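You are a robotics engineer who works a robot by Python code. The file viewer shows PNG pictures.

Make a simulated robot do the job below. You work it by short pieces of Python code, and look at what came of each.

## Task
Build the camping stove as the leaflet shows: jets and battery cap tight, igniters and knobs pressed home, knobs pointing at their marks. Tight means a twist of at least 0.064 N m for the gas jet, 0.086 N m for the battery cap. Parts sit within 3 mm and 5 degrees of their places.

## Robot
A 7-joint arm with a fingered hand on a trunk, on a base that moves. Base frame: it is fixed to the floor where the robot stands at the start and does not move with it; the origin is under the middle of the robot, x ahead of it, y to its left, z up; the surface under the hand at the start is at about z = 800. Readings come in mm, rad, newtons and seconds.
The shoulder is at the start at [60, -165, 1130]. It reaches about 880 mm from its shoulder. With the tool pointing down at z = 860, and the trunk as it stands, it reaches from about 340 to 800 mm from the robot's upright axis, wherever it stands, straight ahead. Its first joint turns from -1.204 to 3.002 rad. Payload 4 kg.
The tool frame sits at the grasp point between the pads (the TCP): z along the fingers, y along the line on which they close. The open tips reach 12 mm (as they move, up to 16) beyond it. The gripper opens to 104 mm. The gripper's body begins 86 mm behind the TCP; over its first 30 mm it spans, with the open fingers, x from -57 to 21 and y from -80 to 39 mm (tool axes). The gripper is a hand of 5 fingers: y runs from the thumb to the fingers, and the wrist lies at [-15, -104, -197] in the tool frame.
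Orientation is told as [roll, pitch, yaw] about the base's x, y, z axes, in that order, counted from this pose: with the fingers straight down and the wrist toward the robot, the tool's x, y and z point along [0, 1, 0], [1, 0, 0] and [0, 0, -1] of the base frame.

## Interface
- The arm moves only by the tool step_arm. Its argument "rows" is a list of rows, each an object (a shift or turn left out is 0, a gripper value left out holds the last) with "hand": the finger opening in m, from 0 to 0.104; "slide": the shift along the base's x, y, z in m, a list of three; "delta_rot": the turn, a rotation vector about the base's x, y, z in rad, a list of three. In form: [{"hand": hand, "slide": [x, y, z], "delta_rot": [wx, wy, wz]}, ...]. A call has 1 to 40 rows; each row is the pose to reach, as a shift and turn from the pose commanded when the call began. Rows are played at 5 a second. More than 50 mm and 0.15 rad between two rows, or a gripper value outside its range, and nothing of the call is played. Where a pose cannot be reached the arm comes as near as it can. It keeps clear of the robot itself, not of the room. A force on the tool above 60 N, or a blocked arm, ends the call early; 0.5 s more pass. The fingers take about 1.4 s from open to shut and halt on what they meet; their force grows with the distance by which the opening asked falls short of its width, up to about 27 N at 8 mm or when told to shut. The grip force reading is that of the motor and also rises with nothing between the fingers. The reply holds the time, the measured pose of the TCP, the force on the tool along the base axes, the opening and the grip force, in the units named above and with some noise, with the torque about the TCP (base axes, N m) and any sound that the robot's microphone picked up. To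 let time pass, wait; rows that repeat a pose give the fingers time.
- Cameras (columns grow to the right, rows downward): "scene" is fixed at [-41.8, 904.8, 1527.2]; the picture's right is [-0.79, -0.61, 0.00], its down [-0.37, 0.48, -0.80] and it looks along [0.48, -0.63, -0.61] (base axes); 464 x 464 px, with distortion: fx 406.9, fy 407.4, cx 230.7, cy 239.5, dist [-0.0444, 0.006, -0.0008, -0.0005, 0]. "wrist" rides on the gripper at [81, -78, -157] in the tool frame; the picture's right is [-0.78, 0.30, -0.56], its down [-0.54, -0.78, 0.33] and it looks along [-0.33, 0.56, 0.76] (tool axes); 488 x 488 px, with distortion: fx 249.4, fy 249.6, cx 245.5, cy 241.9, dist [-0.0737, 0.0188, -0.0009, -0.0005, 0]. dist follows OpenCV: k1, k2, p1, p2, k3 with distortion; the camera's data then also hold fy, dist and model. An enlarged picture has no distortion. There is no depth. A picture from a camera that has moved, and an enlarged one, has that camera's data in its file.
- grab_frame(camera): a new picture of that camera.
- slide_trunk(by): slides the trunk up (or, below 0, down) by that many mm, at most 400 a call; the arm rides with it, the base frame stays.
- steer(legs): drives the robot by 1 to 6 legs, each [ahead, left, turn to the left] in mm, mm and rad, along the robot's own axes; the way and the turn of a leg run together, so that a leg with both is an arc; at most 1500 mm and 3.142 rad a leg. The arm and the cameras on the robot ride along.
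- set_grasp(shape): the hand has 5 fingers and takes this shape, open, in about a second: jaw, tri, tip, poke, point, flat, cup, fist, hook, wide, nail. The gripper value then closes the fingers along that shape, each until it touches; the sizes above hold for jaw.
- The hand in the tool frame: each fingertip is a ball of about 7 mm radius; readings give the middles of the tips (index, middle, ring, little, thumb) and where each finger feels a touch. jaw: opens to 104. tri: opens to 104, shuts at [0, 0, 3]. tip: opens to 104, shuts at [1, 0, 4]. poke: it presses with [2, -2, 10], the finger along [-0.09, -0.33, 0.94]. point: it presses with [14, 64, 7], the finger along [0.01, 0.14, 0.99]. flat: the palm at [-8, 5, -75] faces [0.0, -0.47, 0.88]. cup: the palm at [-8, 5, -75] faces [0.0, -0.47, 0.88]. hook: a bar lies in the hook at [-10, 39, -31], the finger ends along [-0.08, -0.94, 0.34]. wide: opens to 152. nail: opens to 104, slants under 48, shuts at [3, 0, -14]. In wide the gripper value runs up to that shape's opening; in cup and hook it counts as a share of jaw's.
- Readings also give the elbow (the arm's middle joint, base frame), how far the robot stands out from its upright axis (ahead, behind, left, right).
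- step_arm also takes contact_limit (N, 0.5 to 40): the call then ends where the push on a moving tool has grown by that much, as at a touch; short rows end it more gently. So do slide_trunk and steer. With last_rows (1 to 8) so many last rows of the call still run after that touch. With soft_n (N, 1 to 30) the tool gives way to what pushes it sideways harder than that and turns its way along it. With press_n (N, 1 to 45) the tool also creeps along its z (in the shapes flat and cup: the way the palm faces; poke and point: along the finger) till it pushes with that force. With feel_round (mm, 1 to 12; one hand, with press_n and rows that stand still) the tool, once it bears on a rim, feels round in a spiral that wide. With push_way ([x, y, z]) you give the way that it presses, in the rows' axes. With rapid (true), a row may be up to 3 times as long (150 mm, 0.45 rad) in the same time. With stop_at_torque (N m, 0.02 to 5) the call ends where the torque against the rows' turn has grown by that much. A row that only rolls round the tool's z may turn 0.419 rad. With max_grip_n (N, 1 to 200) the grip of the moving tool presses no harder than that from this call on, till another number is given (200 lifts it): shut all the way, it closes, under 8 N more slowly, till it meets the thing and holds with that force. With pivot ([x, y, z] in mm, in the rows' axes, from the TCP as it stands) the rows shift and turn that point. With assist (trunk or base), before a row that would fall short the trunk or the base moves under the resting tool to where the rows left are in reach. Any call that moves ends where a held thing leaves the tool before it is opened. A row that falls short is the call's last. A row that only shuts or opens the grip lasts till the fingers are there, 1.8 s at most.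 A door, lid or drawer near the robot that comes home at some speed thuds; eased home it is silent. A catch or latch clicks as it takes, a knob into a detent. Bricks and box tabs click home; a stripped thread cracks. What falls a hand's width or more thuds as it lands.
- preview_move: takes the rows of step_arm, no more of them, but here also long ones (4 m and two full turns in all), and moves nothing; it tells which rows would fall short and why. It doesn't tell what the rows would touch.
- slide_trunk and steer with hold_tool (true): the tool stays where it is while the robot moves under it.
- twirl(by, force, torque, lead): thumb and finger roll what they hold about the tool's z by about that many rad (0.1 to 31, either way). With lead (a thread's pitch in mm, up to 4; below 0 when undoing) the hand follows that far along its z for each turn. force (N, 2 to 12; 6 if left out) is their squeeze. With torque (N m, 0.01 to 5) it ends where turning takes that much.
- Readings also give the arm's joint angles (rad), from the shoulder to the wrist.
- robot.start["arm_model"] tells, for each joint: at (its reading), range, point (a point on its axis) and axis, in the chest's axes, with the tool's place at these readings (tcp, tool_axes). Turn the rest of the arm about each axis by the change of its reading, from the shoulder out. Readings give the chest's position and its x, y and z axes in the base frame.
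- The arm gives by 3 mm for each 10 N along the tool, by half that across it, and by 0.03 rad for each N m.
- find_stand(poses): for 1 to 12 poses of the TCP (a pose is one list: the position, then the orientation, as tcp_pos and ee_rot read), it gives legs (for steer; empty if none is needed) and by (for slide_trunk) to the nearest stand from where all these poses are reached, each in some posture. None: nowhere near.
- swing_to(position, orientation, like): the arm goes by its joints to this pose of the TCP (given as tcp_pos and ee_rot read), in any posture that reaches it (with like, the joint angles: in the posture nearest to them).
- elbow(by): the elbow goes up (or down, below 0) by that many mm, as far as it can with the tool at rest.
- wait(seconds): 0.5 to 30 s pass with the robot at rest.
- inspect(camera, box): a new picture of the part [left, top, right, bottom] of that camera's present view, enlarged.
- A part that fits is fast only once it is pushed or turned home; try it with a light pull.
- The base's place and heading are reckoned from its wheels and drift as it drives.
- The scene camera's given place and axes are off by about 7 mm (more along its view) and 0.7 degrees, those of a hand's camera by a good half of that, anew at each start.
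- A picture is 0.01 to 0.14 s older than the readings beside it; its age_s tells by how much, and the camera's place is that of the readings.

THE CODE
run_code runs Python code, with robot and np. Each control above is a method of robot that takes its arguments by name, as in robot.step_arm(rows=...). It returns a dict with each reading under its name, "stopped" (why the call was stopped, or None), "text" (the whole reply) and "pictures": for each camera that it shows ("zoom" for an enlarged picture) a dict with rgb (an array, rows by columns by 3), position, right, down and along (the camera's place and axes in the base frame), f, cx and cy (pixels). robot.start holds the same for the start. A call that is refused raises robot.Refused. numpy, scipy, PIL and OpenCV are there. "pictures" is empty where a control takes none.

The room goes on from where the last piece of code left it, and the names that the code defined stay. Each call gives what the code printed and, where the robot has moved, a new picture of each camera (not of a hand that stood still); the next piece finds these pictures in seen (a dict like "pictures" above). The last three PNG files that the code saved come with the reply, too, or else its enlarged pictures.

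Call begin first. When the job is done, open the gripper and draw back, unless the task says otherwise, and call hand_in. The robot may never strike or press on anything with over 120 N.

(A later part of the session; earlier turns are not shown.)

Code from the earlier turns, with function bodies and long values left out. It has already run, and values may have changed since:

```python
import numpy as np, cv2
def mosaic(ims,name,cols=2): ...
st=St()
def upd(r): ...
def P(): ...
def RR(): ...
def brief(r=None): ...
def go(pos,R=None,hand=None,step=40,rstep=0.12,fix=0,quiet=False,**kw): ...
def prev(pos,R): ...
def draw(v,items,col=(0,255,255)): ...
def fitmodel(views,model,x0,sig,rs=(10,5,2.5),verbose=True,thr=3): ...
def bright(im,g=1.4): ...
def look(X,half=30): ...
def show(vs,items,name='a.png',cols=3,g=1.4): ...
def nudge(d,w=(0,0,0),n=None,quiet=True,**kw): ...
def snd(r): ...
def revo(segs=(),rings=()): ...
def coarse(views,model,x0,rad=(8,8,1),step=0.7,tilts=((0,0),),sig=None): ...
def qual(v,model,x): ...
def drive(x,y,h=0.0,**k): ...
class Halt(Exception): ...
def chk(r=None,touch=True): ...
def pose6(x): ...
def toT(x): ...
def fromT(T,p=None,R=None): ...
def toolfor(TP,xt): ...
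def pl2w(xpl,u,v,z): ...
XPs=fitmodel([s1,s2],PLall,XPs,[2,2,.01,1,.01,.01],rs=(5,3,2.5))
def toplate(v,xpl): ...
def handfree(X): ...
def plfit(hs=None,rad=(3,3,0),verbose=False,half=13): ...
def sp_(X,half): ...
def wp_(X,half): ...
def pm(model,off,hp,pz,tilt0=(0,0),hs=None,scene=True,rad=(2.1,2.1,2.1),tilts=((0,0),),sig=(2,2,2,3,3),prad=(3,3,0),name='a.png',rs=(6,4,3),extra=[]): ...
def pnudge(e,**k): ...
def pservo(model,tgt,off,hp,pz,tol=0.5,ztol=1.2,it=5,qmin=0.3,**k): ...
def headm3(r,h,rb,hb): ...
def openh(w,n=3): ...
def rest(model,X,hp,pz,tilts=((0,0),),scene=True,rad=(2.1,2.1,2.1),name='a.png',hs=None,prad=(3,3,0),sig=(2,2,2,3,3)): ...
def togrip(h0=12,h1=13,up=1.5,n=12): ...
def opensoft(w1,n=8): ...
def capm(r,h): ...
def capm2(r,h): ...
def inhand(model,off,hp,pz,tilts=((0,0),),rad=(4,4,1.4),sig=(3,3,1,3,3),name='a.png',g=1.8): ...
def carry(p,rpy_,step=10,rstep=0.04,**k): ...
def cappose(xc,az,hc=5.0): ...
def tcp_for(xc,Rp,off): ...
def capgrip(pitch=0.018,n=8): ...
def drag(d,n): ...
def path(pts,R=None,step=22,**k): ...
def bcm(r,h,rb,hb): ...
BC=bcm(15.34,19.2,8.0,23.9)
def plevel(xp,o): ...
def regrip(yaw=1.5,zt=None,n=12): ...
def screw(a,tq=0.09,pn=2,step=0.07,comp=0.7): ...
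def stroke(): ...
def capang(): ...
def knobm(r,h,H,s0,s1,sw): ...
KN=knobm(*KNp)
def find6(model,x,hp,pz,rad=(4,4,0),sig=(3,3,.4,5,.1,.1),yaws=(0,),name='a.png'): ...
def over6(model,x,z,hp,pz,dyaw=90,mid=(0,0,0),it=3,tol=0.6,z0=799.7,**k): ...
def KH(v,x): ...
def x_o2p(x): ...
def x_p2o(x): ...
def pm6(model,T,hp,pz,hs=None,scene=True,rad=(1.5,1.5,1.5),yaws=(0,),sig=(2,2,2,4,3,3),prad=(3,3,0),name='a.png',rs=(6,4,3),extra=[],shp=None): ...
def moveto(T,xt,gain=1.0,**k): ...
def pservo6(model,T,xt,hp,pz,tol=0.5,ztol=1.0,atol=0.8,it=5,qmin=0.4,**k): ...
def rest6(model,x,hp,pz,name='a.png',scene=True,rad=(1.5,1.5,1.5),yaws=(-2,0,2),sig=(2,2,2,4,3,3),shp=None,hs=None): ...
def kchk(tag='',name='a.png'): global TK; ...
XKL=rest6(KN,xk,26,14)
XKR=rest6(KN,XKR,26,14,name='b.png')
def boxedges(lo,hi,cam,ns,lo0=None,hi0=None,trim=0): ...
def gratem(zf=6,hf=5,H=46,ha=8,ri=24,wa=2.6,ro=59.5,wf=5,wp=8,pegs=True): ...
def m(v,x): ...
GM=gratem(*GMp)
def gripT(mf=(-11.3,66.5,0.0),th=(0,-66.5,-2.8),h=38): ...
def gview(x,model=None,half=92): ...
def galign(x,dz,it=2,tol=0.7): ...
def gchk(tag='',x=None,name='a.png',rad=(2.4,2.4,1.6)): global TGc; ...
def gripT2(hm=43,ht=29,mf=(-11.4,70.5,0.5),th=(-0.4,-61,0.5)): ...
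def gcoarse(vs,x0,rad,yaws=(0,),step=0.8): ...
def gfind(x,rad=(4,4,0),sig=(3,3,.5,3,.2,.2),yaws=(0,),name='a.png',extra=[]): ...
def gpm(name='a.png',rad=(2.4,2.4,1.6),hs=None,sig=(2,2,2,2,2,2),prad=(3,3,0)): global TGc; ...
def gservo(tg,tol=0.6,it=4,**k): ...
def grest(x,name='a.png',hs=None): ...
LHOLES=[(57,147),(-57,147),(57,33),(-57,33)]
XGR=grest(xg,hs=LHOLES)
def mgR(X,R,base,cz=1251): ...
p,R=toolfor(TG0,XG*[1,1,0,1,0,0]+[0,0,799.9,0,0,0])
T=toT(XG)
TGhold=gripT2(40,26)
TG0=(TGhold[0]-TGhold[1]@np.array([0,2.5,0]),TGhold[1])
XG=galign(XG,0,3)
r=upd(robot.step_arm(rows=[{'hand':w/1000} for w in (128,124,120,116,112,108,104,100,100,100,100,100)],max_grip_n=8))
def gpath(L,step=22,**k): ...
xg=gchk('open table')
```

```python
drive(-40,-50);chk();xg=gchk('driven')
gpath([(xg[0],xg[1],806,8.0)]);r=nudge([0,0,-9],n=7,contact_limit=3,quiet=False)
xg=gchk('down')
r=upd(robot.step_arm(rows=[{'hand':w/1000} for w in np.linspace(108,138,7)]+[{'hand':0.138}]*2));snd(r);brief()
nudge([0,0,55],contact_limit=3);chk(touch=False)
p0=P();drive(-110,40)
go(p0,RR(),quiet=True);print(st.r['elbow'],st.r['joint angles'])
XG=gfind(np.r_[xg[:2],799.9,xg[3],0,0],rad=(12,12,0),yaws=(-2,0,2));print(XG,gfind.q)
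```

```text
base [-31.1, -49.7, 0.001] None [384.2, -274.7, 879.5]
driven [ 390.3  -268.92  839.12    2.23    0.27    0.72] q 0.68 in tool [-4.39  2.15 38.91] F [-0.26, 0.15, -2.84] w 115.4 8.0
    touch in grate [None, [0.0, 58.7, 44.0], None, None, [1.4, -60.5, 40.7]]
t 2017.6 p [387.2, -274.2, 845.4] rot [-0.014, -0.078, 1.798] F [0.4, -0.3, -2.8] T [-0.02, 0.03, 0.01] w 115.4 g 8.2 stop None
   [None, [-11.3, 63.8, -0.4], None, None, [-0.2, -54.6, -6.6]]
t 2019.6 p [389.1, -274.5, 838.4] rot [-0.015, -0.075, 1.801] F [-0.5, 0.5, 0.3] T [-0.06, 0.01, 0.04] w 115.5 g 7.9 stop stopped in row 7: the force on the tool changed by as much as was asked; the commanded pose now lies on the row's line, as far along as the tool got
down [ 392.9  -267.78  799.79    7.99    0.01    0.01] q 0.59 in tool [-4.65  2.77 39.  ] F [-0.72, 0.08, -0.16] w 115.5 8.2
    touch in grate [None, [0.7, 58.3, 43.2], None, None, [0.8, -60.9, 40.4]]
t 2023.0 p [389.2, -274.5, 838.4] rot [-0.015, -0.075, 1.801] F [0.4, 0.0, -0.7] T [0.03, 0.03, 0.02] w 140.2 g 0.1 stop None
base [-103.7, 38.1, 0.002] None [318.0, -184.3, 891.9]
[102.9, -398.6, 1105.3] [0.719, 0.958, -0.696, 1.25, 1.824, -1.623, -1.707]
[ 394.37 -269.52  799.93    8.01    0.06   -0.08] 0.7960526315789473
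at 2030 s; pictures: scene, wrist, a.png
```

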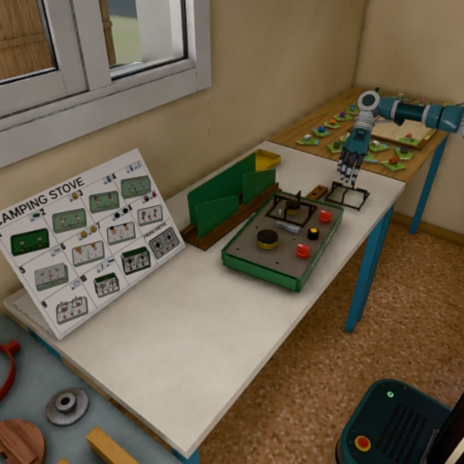

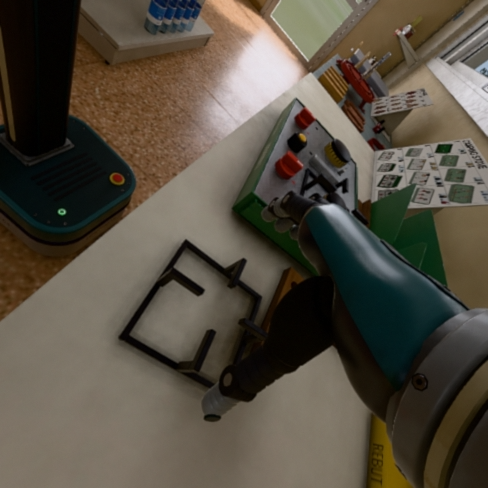

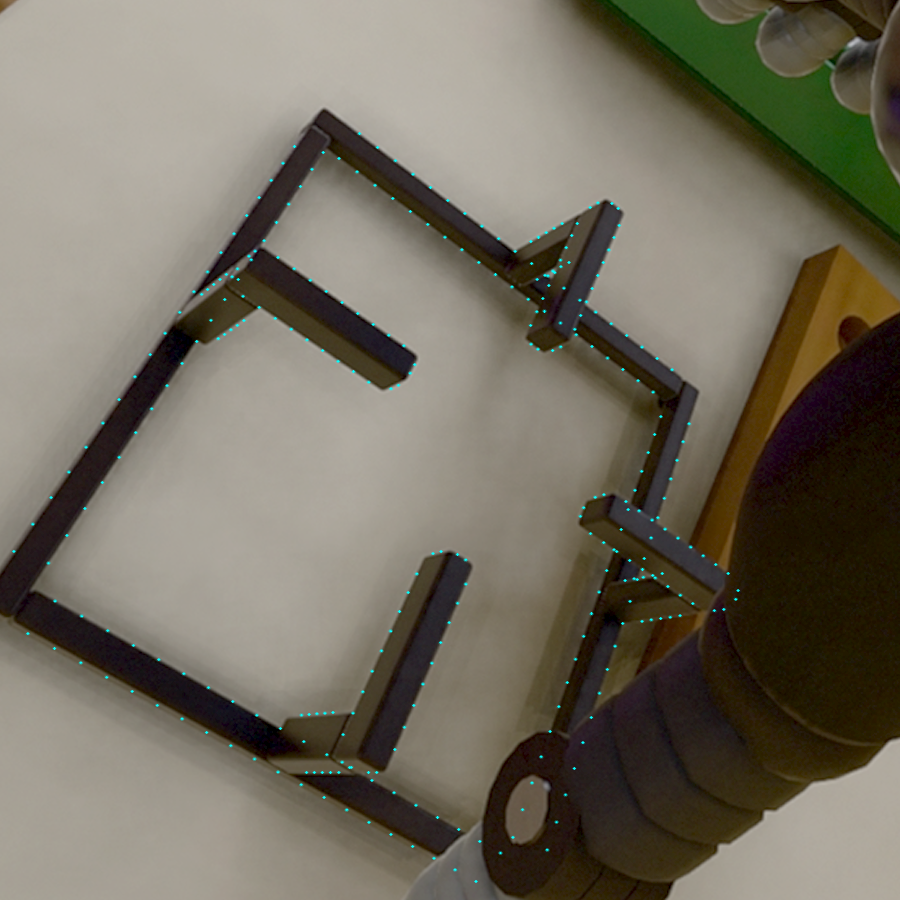

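```python
plfit_holes=plfit
def compose(xpl,xp):
    xp=np.array(xp,float)
    M=pose6(xpl)@pose6(xp);return fromT((pl2w(xpl,xp[0],xp[1],xp[2]-849),M),np.zeros(3),np.eye(3))
BC6=lambda v,x:BC(v,np.r_[x[:3],0,0])
def ringm(r,h): return lambda v,x:revo(segs=[(r,0,h,'sbt')])(v,np.r_[x[:3],0,0])
LM={'bat':(BC6,np.array([-98.8,-0.35,849.2,0,0,0]),24,12),'kL':(KN,np.r_[XKL[:2],852.2,XKL[3],0,0],26,14),'kR':(KN,np.r_[XKR[:2],852.1,XKR[3],0,0],26,14),'gR':(GM,np.r_[XGR[:4],0,0],85,22)}
def plfit2(hs=None,rad=(3,3,0),verbose=False,names=None):
    x0=st.xpl.copy();x0[4:]=0;vs=[]
    for k,(mod,xp,hp,pz) in LM.items():
        if names and k not in names: continue
        c=compose(x0,xp)[:3]+[0,0,pz]
        if not handfree(c): continue
        v=look(c,hp+max(rad)-3);v['k']=k;vs.append(v)
    m=lambda v,x:LM[v['k']][0](v,compose(x,LM[v['k']][1]))
    x=coarse([v for v in vs if v['k'][0]!='g'] or vs,m,x0,rad,step=0.6,tilts=[(a,) for a in ((-.4,0,.4) if max(rad)<5 else (-1.2,-.8,-.4,0,.4,.8,1.2))])
    x=fitmodel(vs,m,x,[2,2,1.5,1,.15,.15],rs=(10,6,4),verbose=verbose)
    plfit2.info={v['k']:round(float(qual(v,m,x)),2) for v in vs};plfit.info=plfit2.info;plfit2.vs=vs;plfit2.m=m
    if sum(q>0.4 for q in plfit2.info.values())<2: print(plfit2.info);show(vs,lambda v:[m(v,x)[0]],'a.png',3);raise RuntimeError('plate fit poor')
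    st.xpl=x;return x
go([470,60,1000],[0,-0.05,1.6],quiet=True);upd(robot.wait(seconds=0.5))
st.xpl=np.r_[XPs[:3]+[8,10,-1],10,0,0]
print(plfit2(rad=(9,9,0)),plfit2.info);show(plfit2.vs,lambda v:[plfit2.m(v,st.xpl)[0]],'a.png',2)
go([425,165,950],[0,-0.08,1.83],quiet=True);upd(robot.wait(seconds=0.5));print(st.r['elbow'],st.r['joint angles'])
print(plfit2(),plfit2.info);show(plfit2.vs,lambda v:[plfit2.m(v,st.xpl)[0]],'b.png',2);xplG=st.xpl.copy()
try: print(plfit_holes(hs=LHOLES),plfit_holes.info)
except Exception as e: print(e)
```

```text
[442.57  75.13 847.99  10.28  -0.22   0.13] {'bat': 0.9, 'kL': 0.87, 'kR': 0.91, 'gR': 0.9}
[247.9, -175.1, 1081.0] [1.004, 0.19, -0.981, 1.292, 1.482, -1.372, -0.972]
[442.06  75.45 849.76  10.17  -0.05  -0.1 ] {'bat': 0.94, 'kL': 0.84}
[441.66  75.65 848.28  10.06   0.01   0.44] {(-57, 147): np.float64(0.09), (57, 33): np.float64(0.31), (-57, 33): np.float64(0.18)}
at 2035 s; pictures: scene, wrist, a.png, b.png
```

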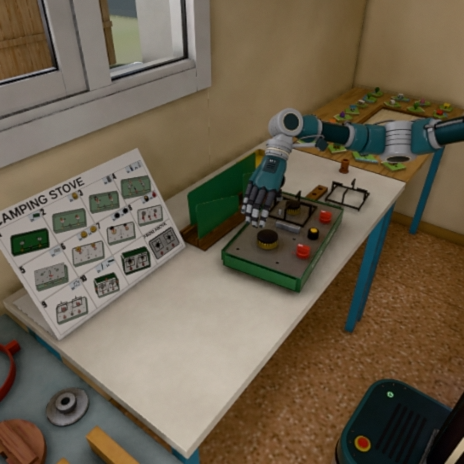

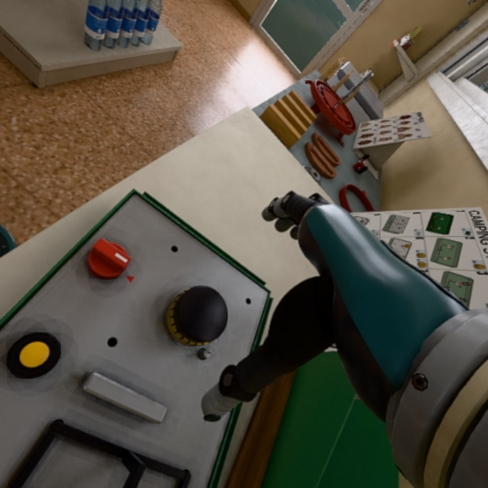

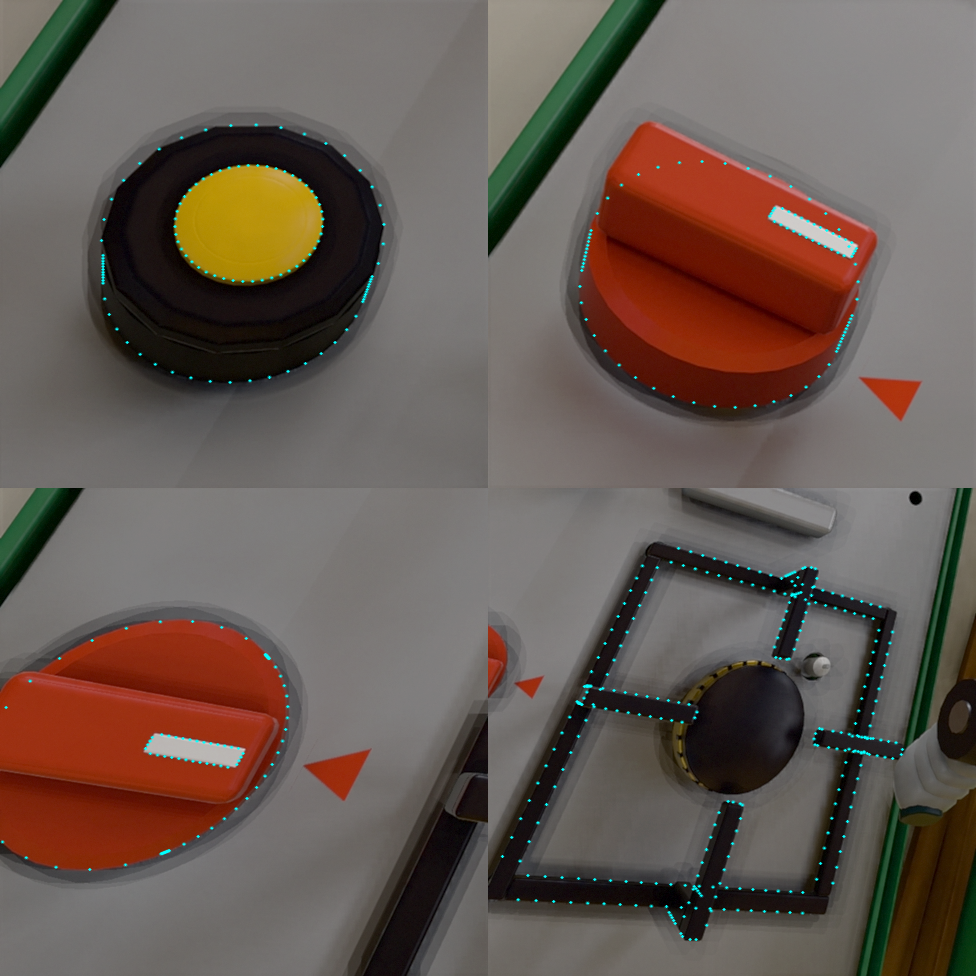

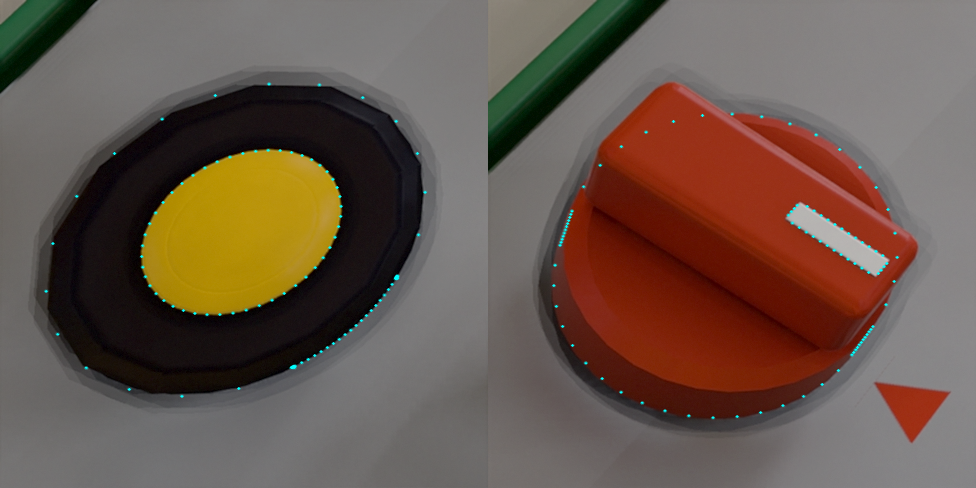

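```python
st.xpl=(xplG+st.xpl)/2;st.xpl[4:]=0;xplG=st.xpl.copy()
p,R=toolfor(TG0,XG*[1,1,0,1,0,0]+[0,0,799.9,0,0,0])
go([430,-100,960],R,hand=134,quiet=True)
go(p+[0,0,50],R,quiet=True);print(st.r['elbow'],st.r['joint angles'])
XG=gfind(np.r_[XG[:2],799.9,XG[3],0,0],rad=(6,6,0));print(XG,gfind.q)
XG=galign(XG,16,1);XG=galign(XG,0,3)
r=upd(robot.step_arm(rows=[{'hand':w/1000} for w in (128,124,120,116,112,108,104,100,100,100,100,100)],max_grip_n=8));snd(r);brief();print(r['touch'],r['fingertips']);chk()
xg=gchk('closed',XG+[0,2,0,0,0,0],rad=(5,5,0))
nudge([0,0,9],n=3);chk();xg=gchk('up')
path([P()+[-10,15,0]],step=12);chk();xg=gchk('jog1')
```

```text
[109.5, -387.9, 1100.0] [0.723, 0.918, -0.702, 1.182, 1.824, -1.627, -1.735]
[ 394.31 -269.75  800.22    8.01   -0.01   -0.01] 0.7861842105263158
  grate [ 394.57 -269.48  799.16    7.99   -0.01    0.07] q 0.68 e [0.69 3.15 1.81] w [-0.01  0.    0.  ]
  grate [ 395.08 -268.5   800.67    8.03   -0.02   -0.01] q 0.61 e [ 1.15 -0.46  0.51] w [ 0.01 -0.    0.  ]
  grate [ 393.87 -268.79  800.71    7.99    0.07   -0.05] q 0.65 e [ 0.42 -0.11 -0.56] w [-0.    0.   -0.01]
  grate [ 394.52 -268.2   800.37    7.99   -0.08   -0.04] q 0.62 e [-0.03  1.17  0.52] w [-0.  0.  0.]
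t 2048.8 p [388.4, -275.9, 833.6] rot [-0.013, -0.106, 1.796] F [0.5, -1.5, 2.0] T [0.02, 0.0, 0.0] w 117.3 g 8.0 stop None
[None, [-10.8, 65.7, -1.9], None, None, [-0.1, -52.7, -22.0]] [[5.3, 58.5, 1.2], [-10.2, 71.1, -2.1], [-27.7, 60.8, -0.6], [-43.6, 58.8, -20.8], [-0.3, -61.1, 0.3]]
closed [ 392.14 -268.43  800.29    7.25   -0.09   -0.09] q 0.65 in tool [-4.87  2.89 33.88] F [0.37, -1.49, 2.08] w 117.3 8.3
    touch in grate [None, [-0.1, 59.1, 42.9], None, None, [0.1, -61.3, 49.9]]
up [ 393.87 -267.92  808.18    7.46    0.01   -0.27] q 0.69 in tool [-5.    2.25 34.92] F [0.06, -0.16, -2.14] w 118.7 8.1
    touch in grate [None, [-0.7, 58.3, 43.7], None, None, [2.0, -61.1, 28.2]]
t 2051.9 p [377.8, -260.2, 842.5] rot [-0.012, -0.106, 1.794] F [0.3, -0.6, -2.5] T [-0.05, -0.02, 0.01] w 118.7 g 8.2 stop None
   [None, [-9.5, 64.5, -2.1], None, None, [-0.4, -55.1, -0.9]]
jog1 [ 381.89 -253.76  807.35    7.35   -0.25   -0.28] q 0.69 in tool [-5.13  1.81 35.5 ] F [-0.02, -0.18, -2.24] w 118.2 8.5
    touch in grate [None, [-0.4, 58.8, 44.0], None, None, [0.8, -60.7, 29.0]]
at 2052 s; pictures: scene, wrist, a.png
```

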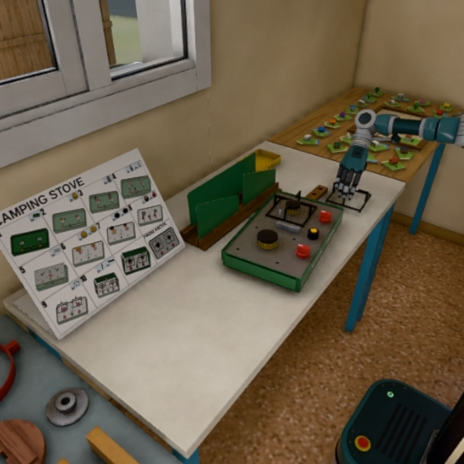

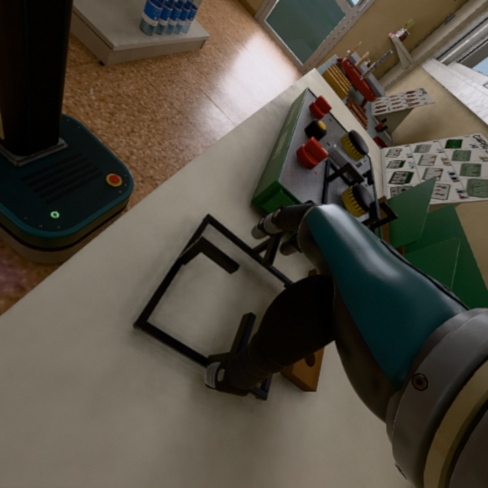

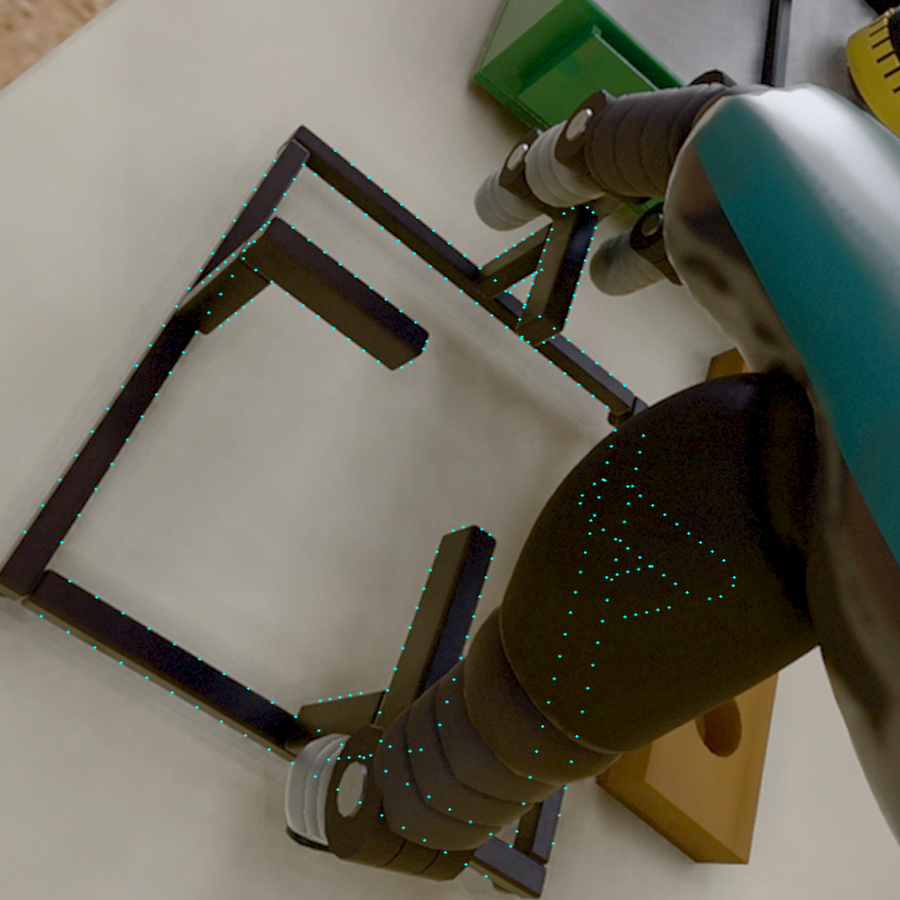

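```python
st.xpl=xplG.copy();print(x_o2p(xg))
pts=[toolfor(TGc,x_p2o(np.array([u,v,z,0,0,0.]))) for u,v,z in [(-70,-300,875),(0,-228,904),(0,55,904),(0,90,892)]]
print(prev(*pts[-1]))
path([P()+[0,0,25]]+[p for p,R in pts],pts[-1][1],step=30);chk()
def plfit(hs=None,rad=(3,3,0),**k): return plfit2(None,rad,**k)
xg=gpm(rad=(4,4,4),prad=(4,4,0))
```

```text
[-116.88 -313.66  807.33   -2.77   -0.29   -0.23]
every row is in reach
fingertips at the last pose, as now bent (base frame): [[403.0, 213.0, 931.0], [417.0, 228.0, 935.0], [435.0, 223.0, 934.0], [451.0, 223.0, 954.0], [441.0, 99.0, 920.0]]
t 2057.9 p [425.3, 159.6, 927.1] rot [-0.008, -0.111, 1.84] F [-0.3, 0.0, -2.5] T [-0.01, 0.03, -0.02] w 109.3 g 8.1 stop None
   [None, [-11.2, 65.4, -1.0], None, None, [0.1, -54.9, -4.9]]
  grate [  0.48  91.93 890.98  -0.78  -0.19   0.9 ] in tool [-4.09  2.11 37.16] F [0.09, -0.05, -2.61] q [0.44 0.58] holes [0.93 0.82]
    touch in grate [None, [0.3, 57.9, 45.1], None, None, [1.2, -61.5, 34.1]]
at 2058 s; pictures: scene, wrist, a.png
```

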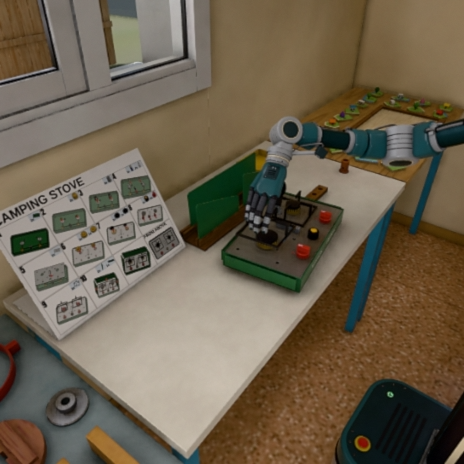

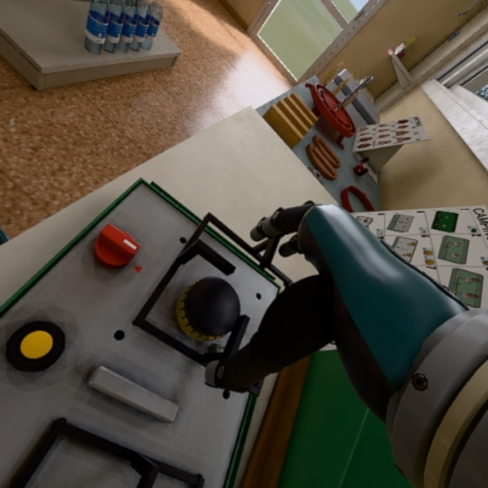

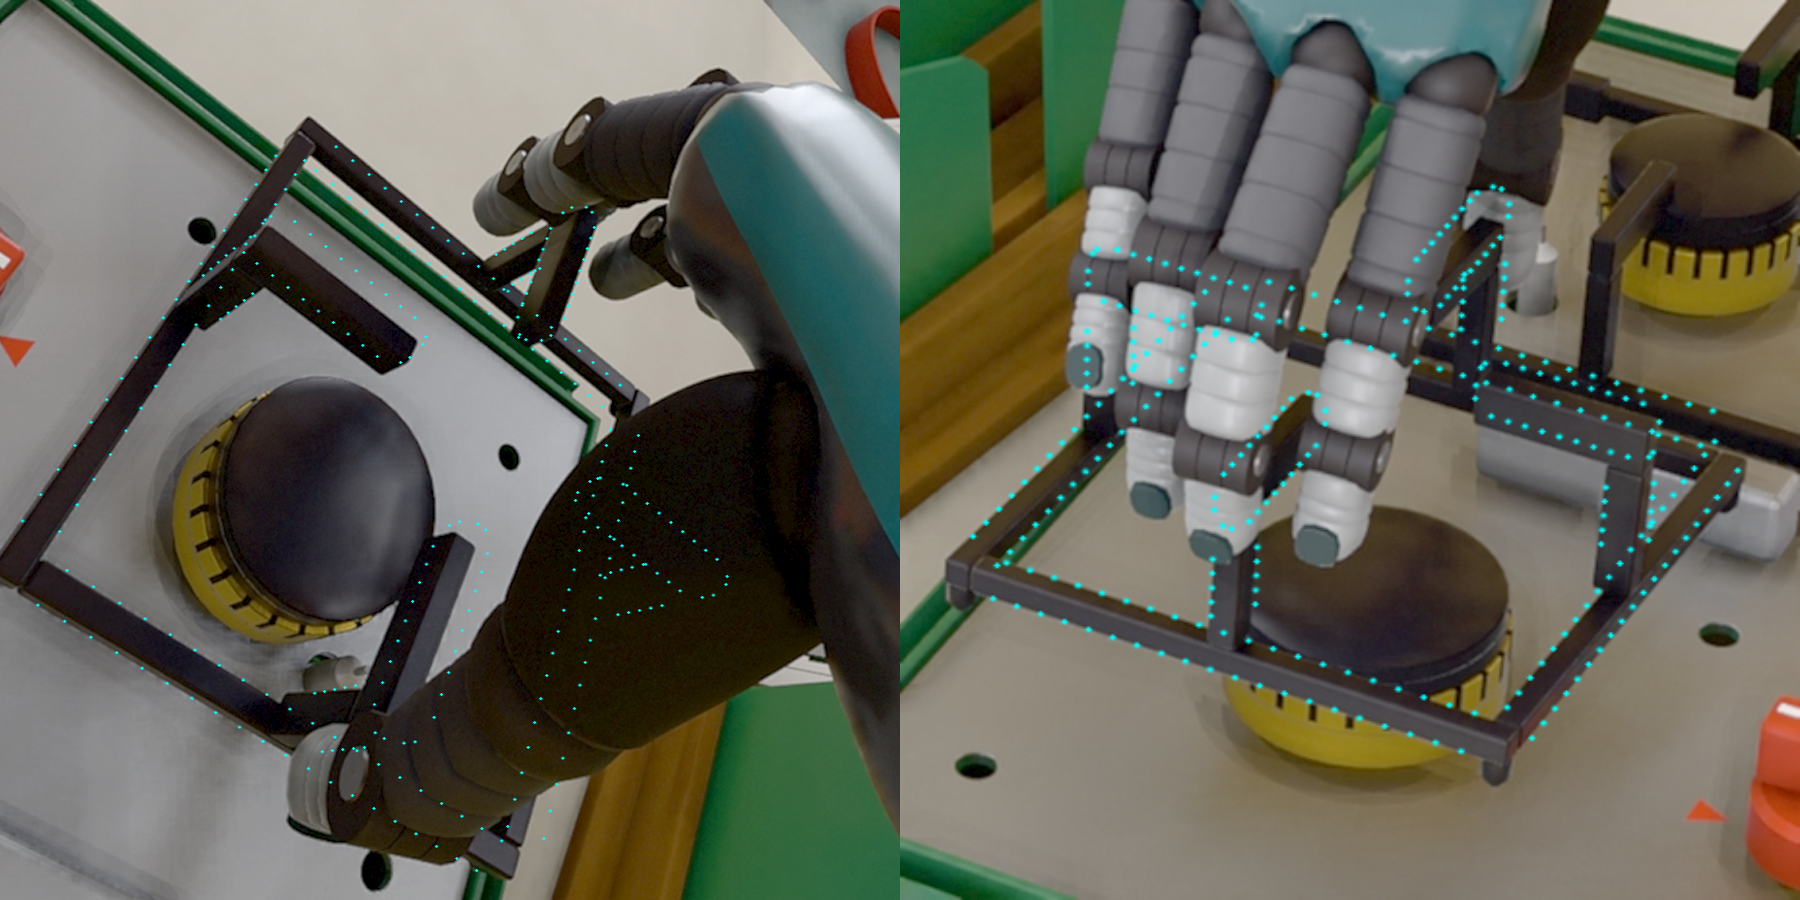

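```python
upd(robot.wait(seconds=0.5));plfit(None,(3,3,0))
x0=x_o2p(fromT(TGc));print(x0)
vs=[toplate(gview(fromT(TGc)),st.xpl),sp_(x0[:3]+[0,0,18],88)]
res=[]
for tx in (-2,0,2,4,6):
  for ty in (-2,0,2):
    xs=x0.copy();xs[4]+=tx;xs[5]+=ty;xs[2]-=tx*0.7
    x=gcoarse(vs,xs,(2.4,2.4,2.4));x=fitmodel(vs,GM,x,(3,3,3,3,3,3),rs=(7,5,3),verbose=False)
    q=[round(float(qual(v,GM,x)),2) for v in vs];res.append((sum(q),x,q));print(tx,ty,x,q)
res.sort(key=lambda a:-a[0]);x=res[0][1]
mosaic([draw(dict(v,rgb=bright(v['rgb'],1.8)),[GM(v,x)[0]]) for v in vs[:1]]+[cv2.resize(draw(dict(vs[1],rgb=bright(vs[1]['rgb'],1.8)),[GM(vs[1],x)[0]]),(900,900))],'a.png',2)
print(st.r.get('touch'),st.r['mean force'],plfit.info)
```

```text
[  0.47  91.81 891.12  -0.78  -0.21   0.84]
-2 -2 [  1.95  89.94 889.29  -0.9   -1.72  -0.54] [0.38, 0.49]
-2 0 [  1.95  89.94 889.19  -0.93  -1.61  -0.49] [0.39, 0.5]
-2 2 [  1.04  90.62 889.72   0.04  -0.73   1.45] [0.34, 0.55]
0 -2 [  1.77  93.23 887.43   0.23   3.8   -0.01] [0.62, 0.7]
0 0 [  1.42  91.   890.05   0.    -0.02   0.41] [0.38, 0.6]
0 2 [  1.32  90.13 889.92  -0.4   -0.73   0.68] [0.31, 0.56]
2 -2 [  1.77  93.28 887.37   0.27   3.86   0.01] [0.62, 0.7]
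2 0 [  1.77  93.27 887.37   0.27   3.86   0.02] [0.62, 0.7]
2 2 [  1.39  92.31 888.74   0.24   2.19   0.63] [0.41, 0.55]
4 -2 [  1.77  93.27 887.37   0.27   3.87   0.02] [0.62, 0.7]
4 0 [  1.77  93.27 887.38   0.27   3.86   0.01] [0.62, 0.7]
4 2 [  1.76  93.28 887.36   0.27   3.88   0.03] [0.62, 0.7]
6 -2 [  1.76  93.28 887.37   0.27   3.88   0.02] [0.62, 0.7]
6 0 [  1.76  93.27 887.36   0.27   3.87   0.03] [0.62, 0.7]
6 2 [  1.75  93.28 887.35   0.28   3.88   0.06] [0.63, 0.7]
[None, [-10.3, 64.1, 0.2], None, None, [-0.4, -55.6, -7.2]] [0.24, -0.02, -2.47] {'bat': 0.85, 'kL': 0.8}
at 2059 s; pictures: scene, wrist, a.png
```

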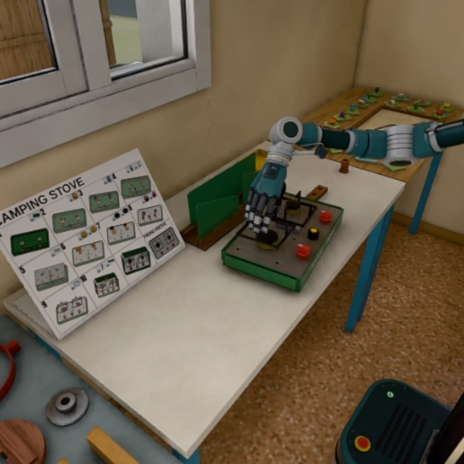

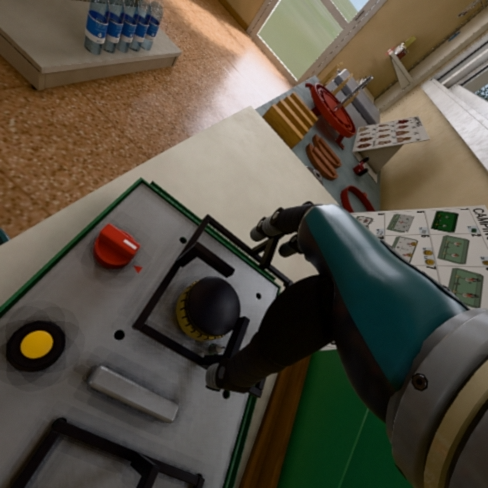

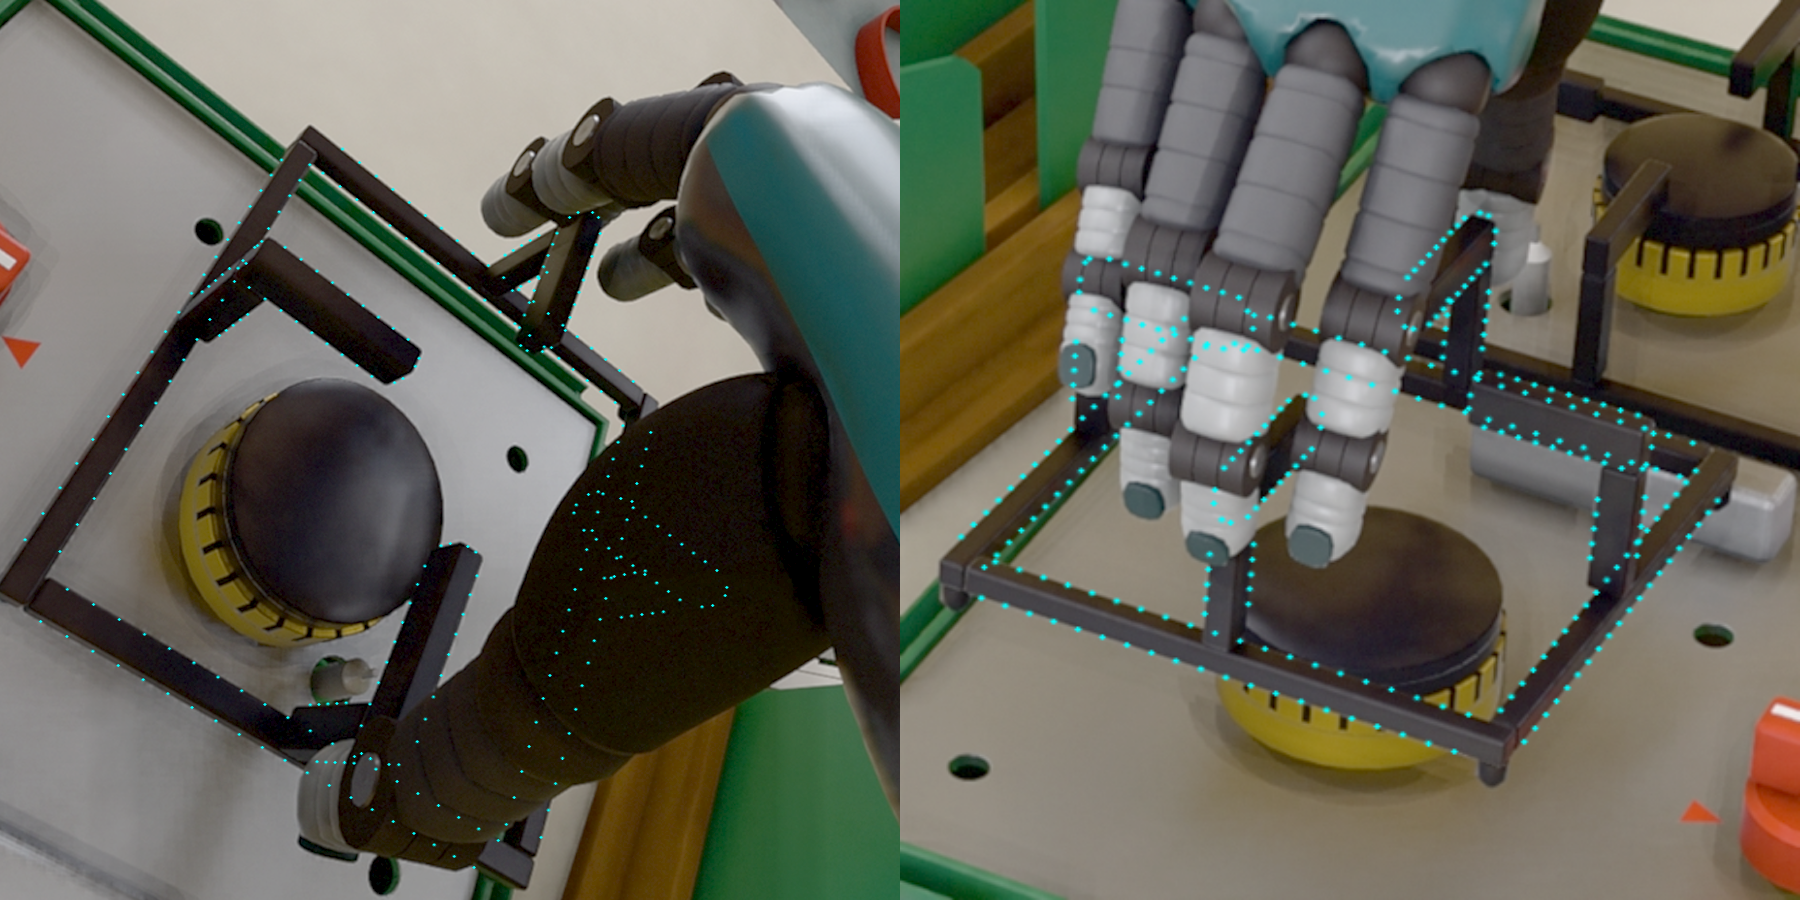

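```python
TGc=toT(x_p2o(x))
print([None if t is None else np.round(TGc[1].T@(np.array(t)-TGc[0]),1).tolist() for t in st.r.get('touch') or []])
def gpm2(name='a.png',txs=(0,2,-2)):
    global TGc
    upd(robot.wait(seconds=0.5));plfit(None,(3,3,0))
    x0=x_o2p(fromT(TGc));vs=[toplate(gview(fromT(TGc)),st.xpl),sp_(x0[:3]+[0,0,18],88)];res=[]
    for tx in txs:
        xs=x0.copy();xs[4]+=tx;xs[2]-=tx
        x=gcoarse(vs,xs,(2.4,2.4,2.4));x=fitmodel(vs,GM,x,(3,3,3,3,3,3),rs=(7,5,3),verbose=False)
        q=[round(float(qual(v,GM,x)),2) for v in vs];res.append((sum(q),x,q))
    res.sort(key=lambda a:-a[0]);_,x,q=res[0];TGc=toT(x_p2o(x));gpm2.q=q
    print('  grate',x,'in tool',TGc[0],'F',st.r['mean force'],'q',q,plfit.info)
    print('    touch in grate',[None if t is None else np.round(TGc[1].T@(np.array(t)-TGc[0]),1).tolist() for t in st.r.get('touch') or []])
    mosaic([draw(dict(v,rgb=bright(v['rgb'],1.8)),[GM(v,x)[0]]) for v in vs[:1]]+[cv2.resize(draw(dict(vs[1],rgb=bright(vs[1]['rgb'],1.8)),[GM(vs[1],x)[0]]),(900,900))],name,2);return x
moveto(TGc,[0,90,857,0,0,0],1,contact_limit=3);brief()
x=gpm2()
```

```text
[None, [-0.3, 59.4, 43.5], None, None, [-0.1, -60.9, 45.7]]
t 2060.6 p [424.4, 156.6, 896.7] rot [0.0, -0.042, 1.829] F [0.1, 0.3, -2.7] T [0.0, 0.01, -0.02] w 106.6 g 8.2 stop None
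  grate [ -0.61  89.7  856.05  -0.58   0.22  -0.28] in tool [-5.36  4.38 41.98] F [-0.26, 0.04, -2.44] q [0.6, 0.72] {'bat': 0.93, 'kL': 0.78}
    touch in grate [None, [-0.1, 59.3, 44.6], None, None, [0.7, -61.3, 45.9]]
at 2061 s; pictures: scene, wrist, a.png
```

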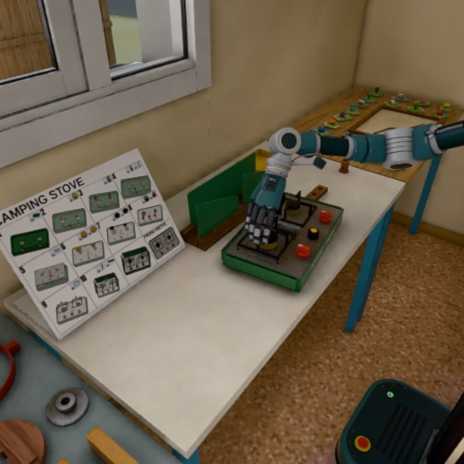

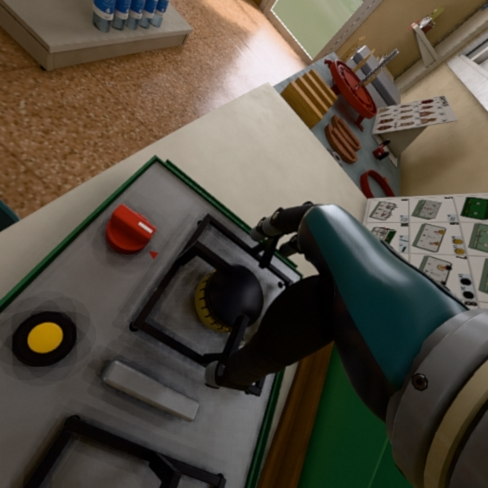

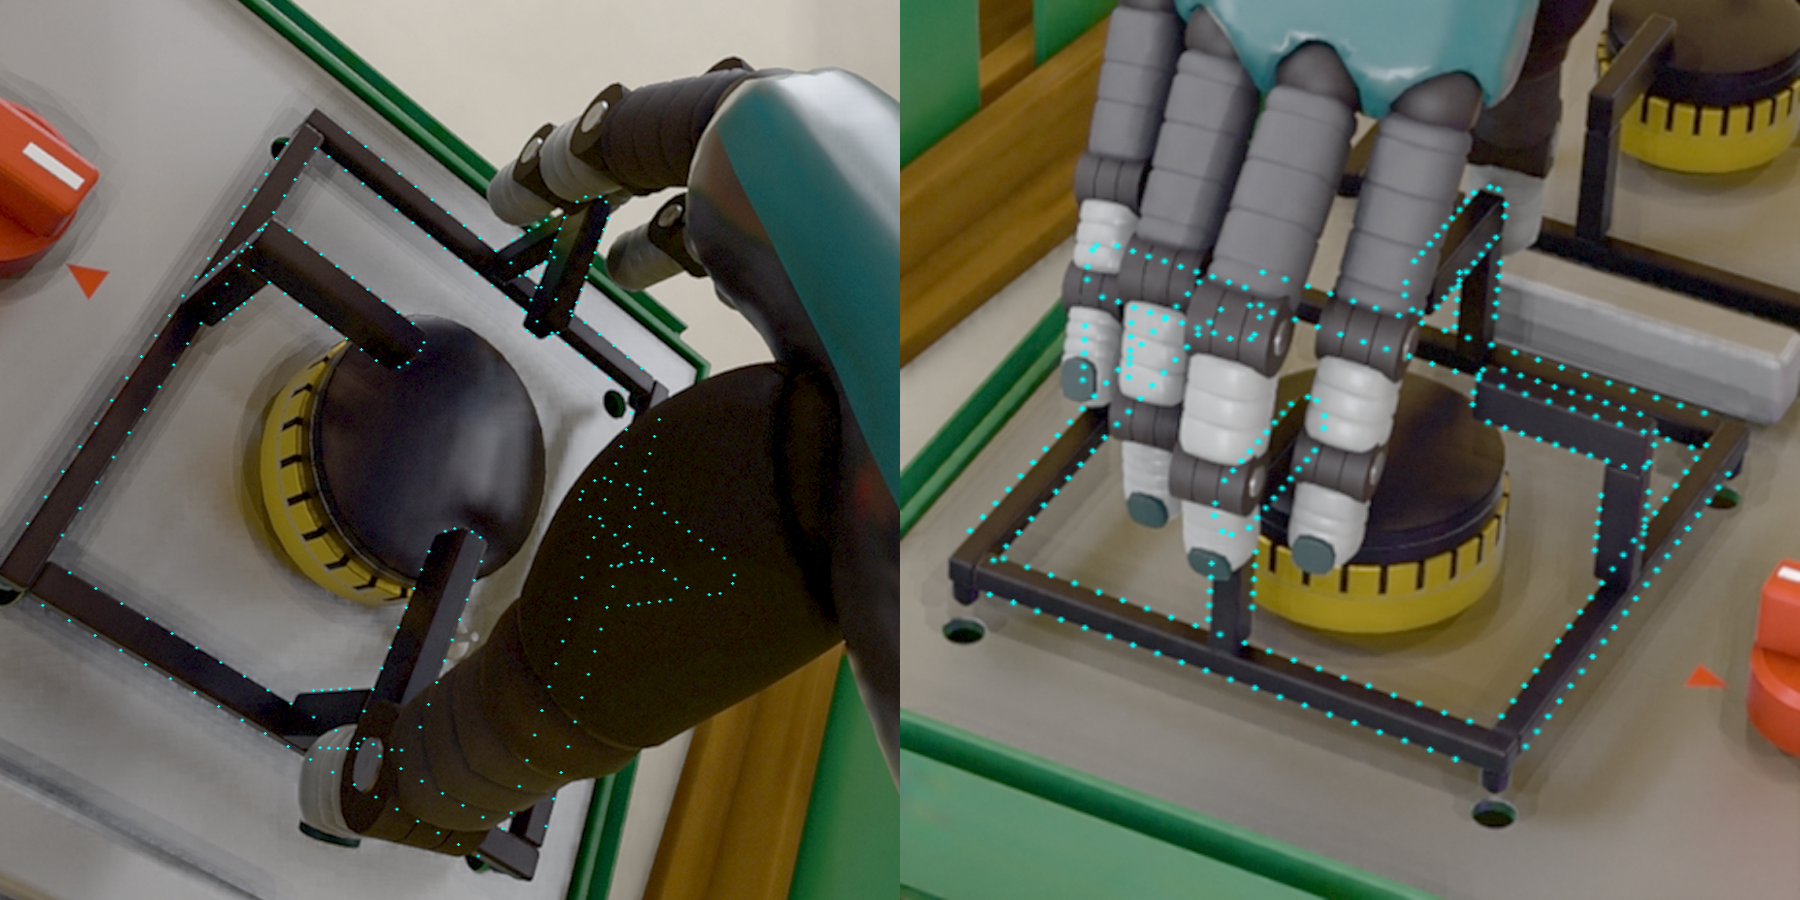

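```python
moveto(TGc,[0,90,851.5,0,0,0],1,contact_limit=3);brief()
x=gpm2()
if np.hypot(x[0],x[1]-90)<1.5 and abs(x[3])<0.9:
    nudge([0,0,-11],n=9,contact_limit=3,quiet=False);x=gpm2()
```

```text
t 2061.7 p [423.2, 156.5, 891.7] rot [0.001, -0.043, 1.842] F [0.5, -0.7, -2.5] T [-0.01, 0.01, -0.01] w 106.6 g 8.1 stop None
  grate [ -1.02  90.24 852.06   0.19   0.28   0.31] in tool [-5.08  4.16 41.55] F [0.45, -0.23, -2.79] q [0.58, 0.75] {'bat': 0.94, 'kL': 0.86}
    touch in grate [None, [-0.6, 59.5, 43.6], None, None, [-0.3, -61.4, 45.4]]
t 2064.7 p [424.2, 157.6, 883.5] rot [0.001, -0.041, 1.842] F [-1.1, -0.1, 0.2] T [-0.05, -0.04, 0.01] w 106.6 g 7.3 stop stopped in row 9: the force on the tool changed by as much as was asked; the commanded pose now lies on the row's line, as far along as the tool got
  grate [  0.02  90.28 843.91   0.12   0.13   0.06] in tool [-5.04  4.25 41.47] F [-0.62, 0.0, -0.99] q [0.57, 0.76] {'bat': 0.93, 'kL': 0.86}
    touch in grate [None, [-0.6, 59.0, 43.9], None, None, [1.3, -61.5, 44.3]]
at 2065 s; pictures: scene, wrist, a.png
```

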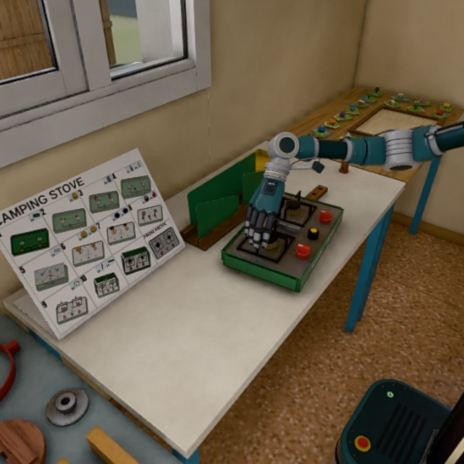

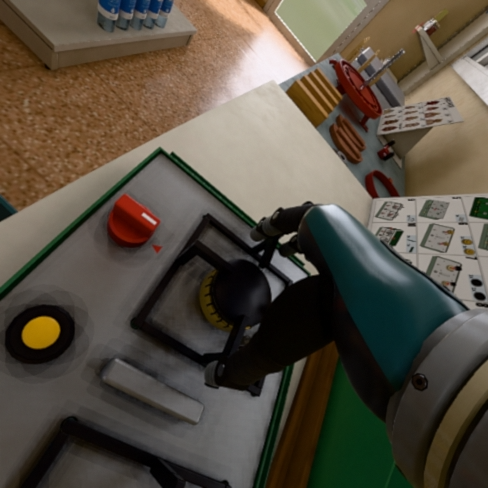

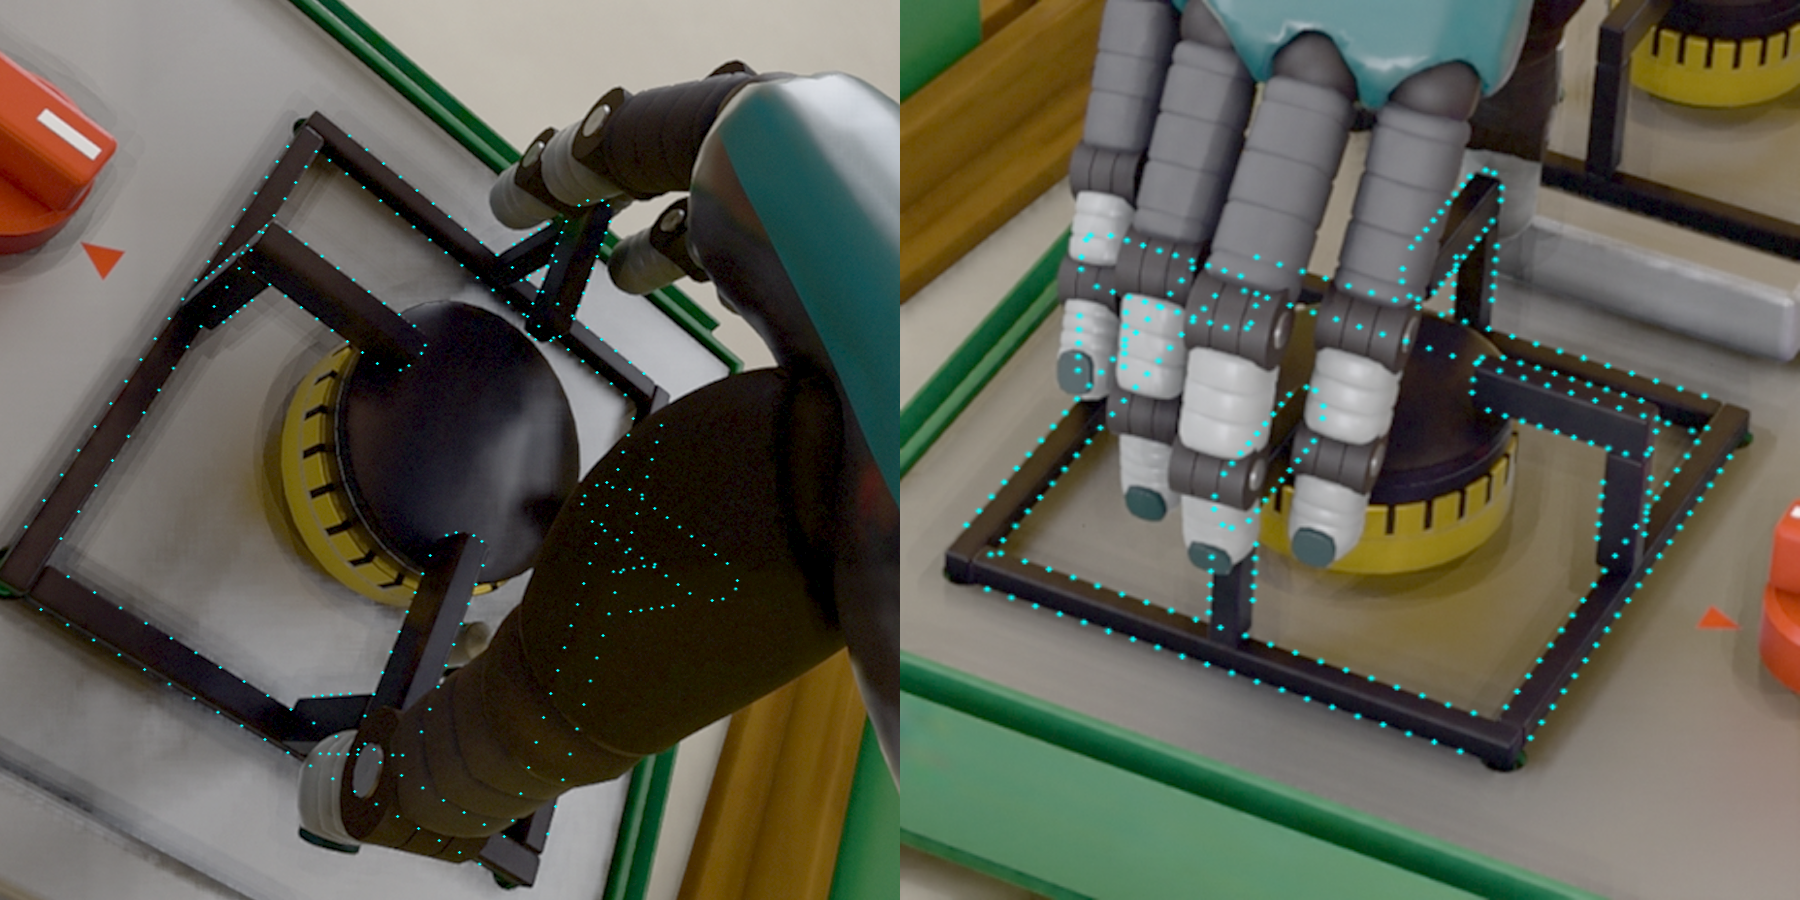

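```python
r=upd(robot.step_arm(rows=[{'hand':w/1000} for w in (106,110,114,120,126,132,138,138,138)]));brief();print(r.get('touch'))
if not any(t is not None for t in (r.get('touch') or [])):
    nudge([0,0,45],n=6,contact_limit=3,quiet=False)
    XGL=grest([0,90,843.6,0,0,0])
```

```text
t 2068.4 p [424.8, 157.6, 883.7] rot [0.003, -0.044, 1.842] F [0.1, 0.7, 0.0] T [-0.01, 0.03, -0.01] w 139.3 g 0.0 stop None
None
t 2070.7 p [424.2, 156.6, 929.8] rot [0.003, -0.044, 1.841] F [0.6, 1.0, 0.2] T [-0.01, 0.01, -0.03] w 139.3 g 0.1 stop None
  grate [  0.16  88.72 844.02   0.01   0.05  -0.26] q [0.86, 0.83] {'bat': 0.92, 'kL': 0.75}
at 2071 s; pictures: scene, wrist, a.png
```

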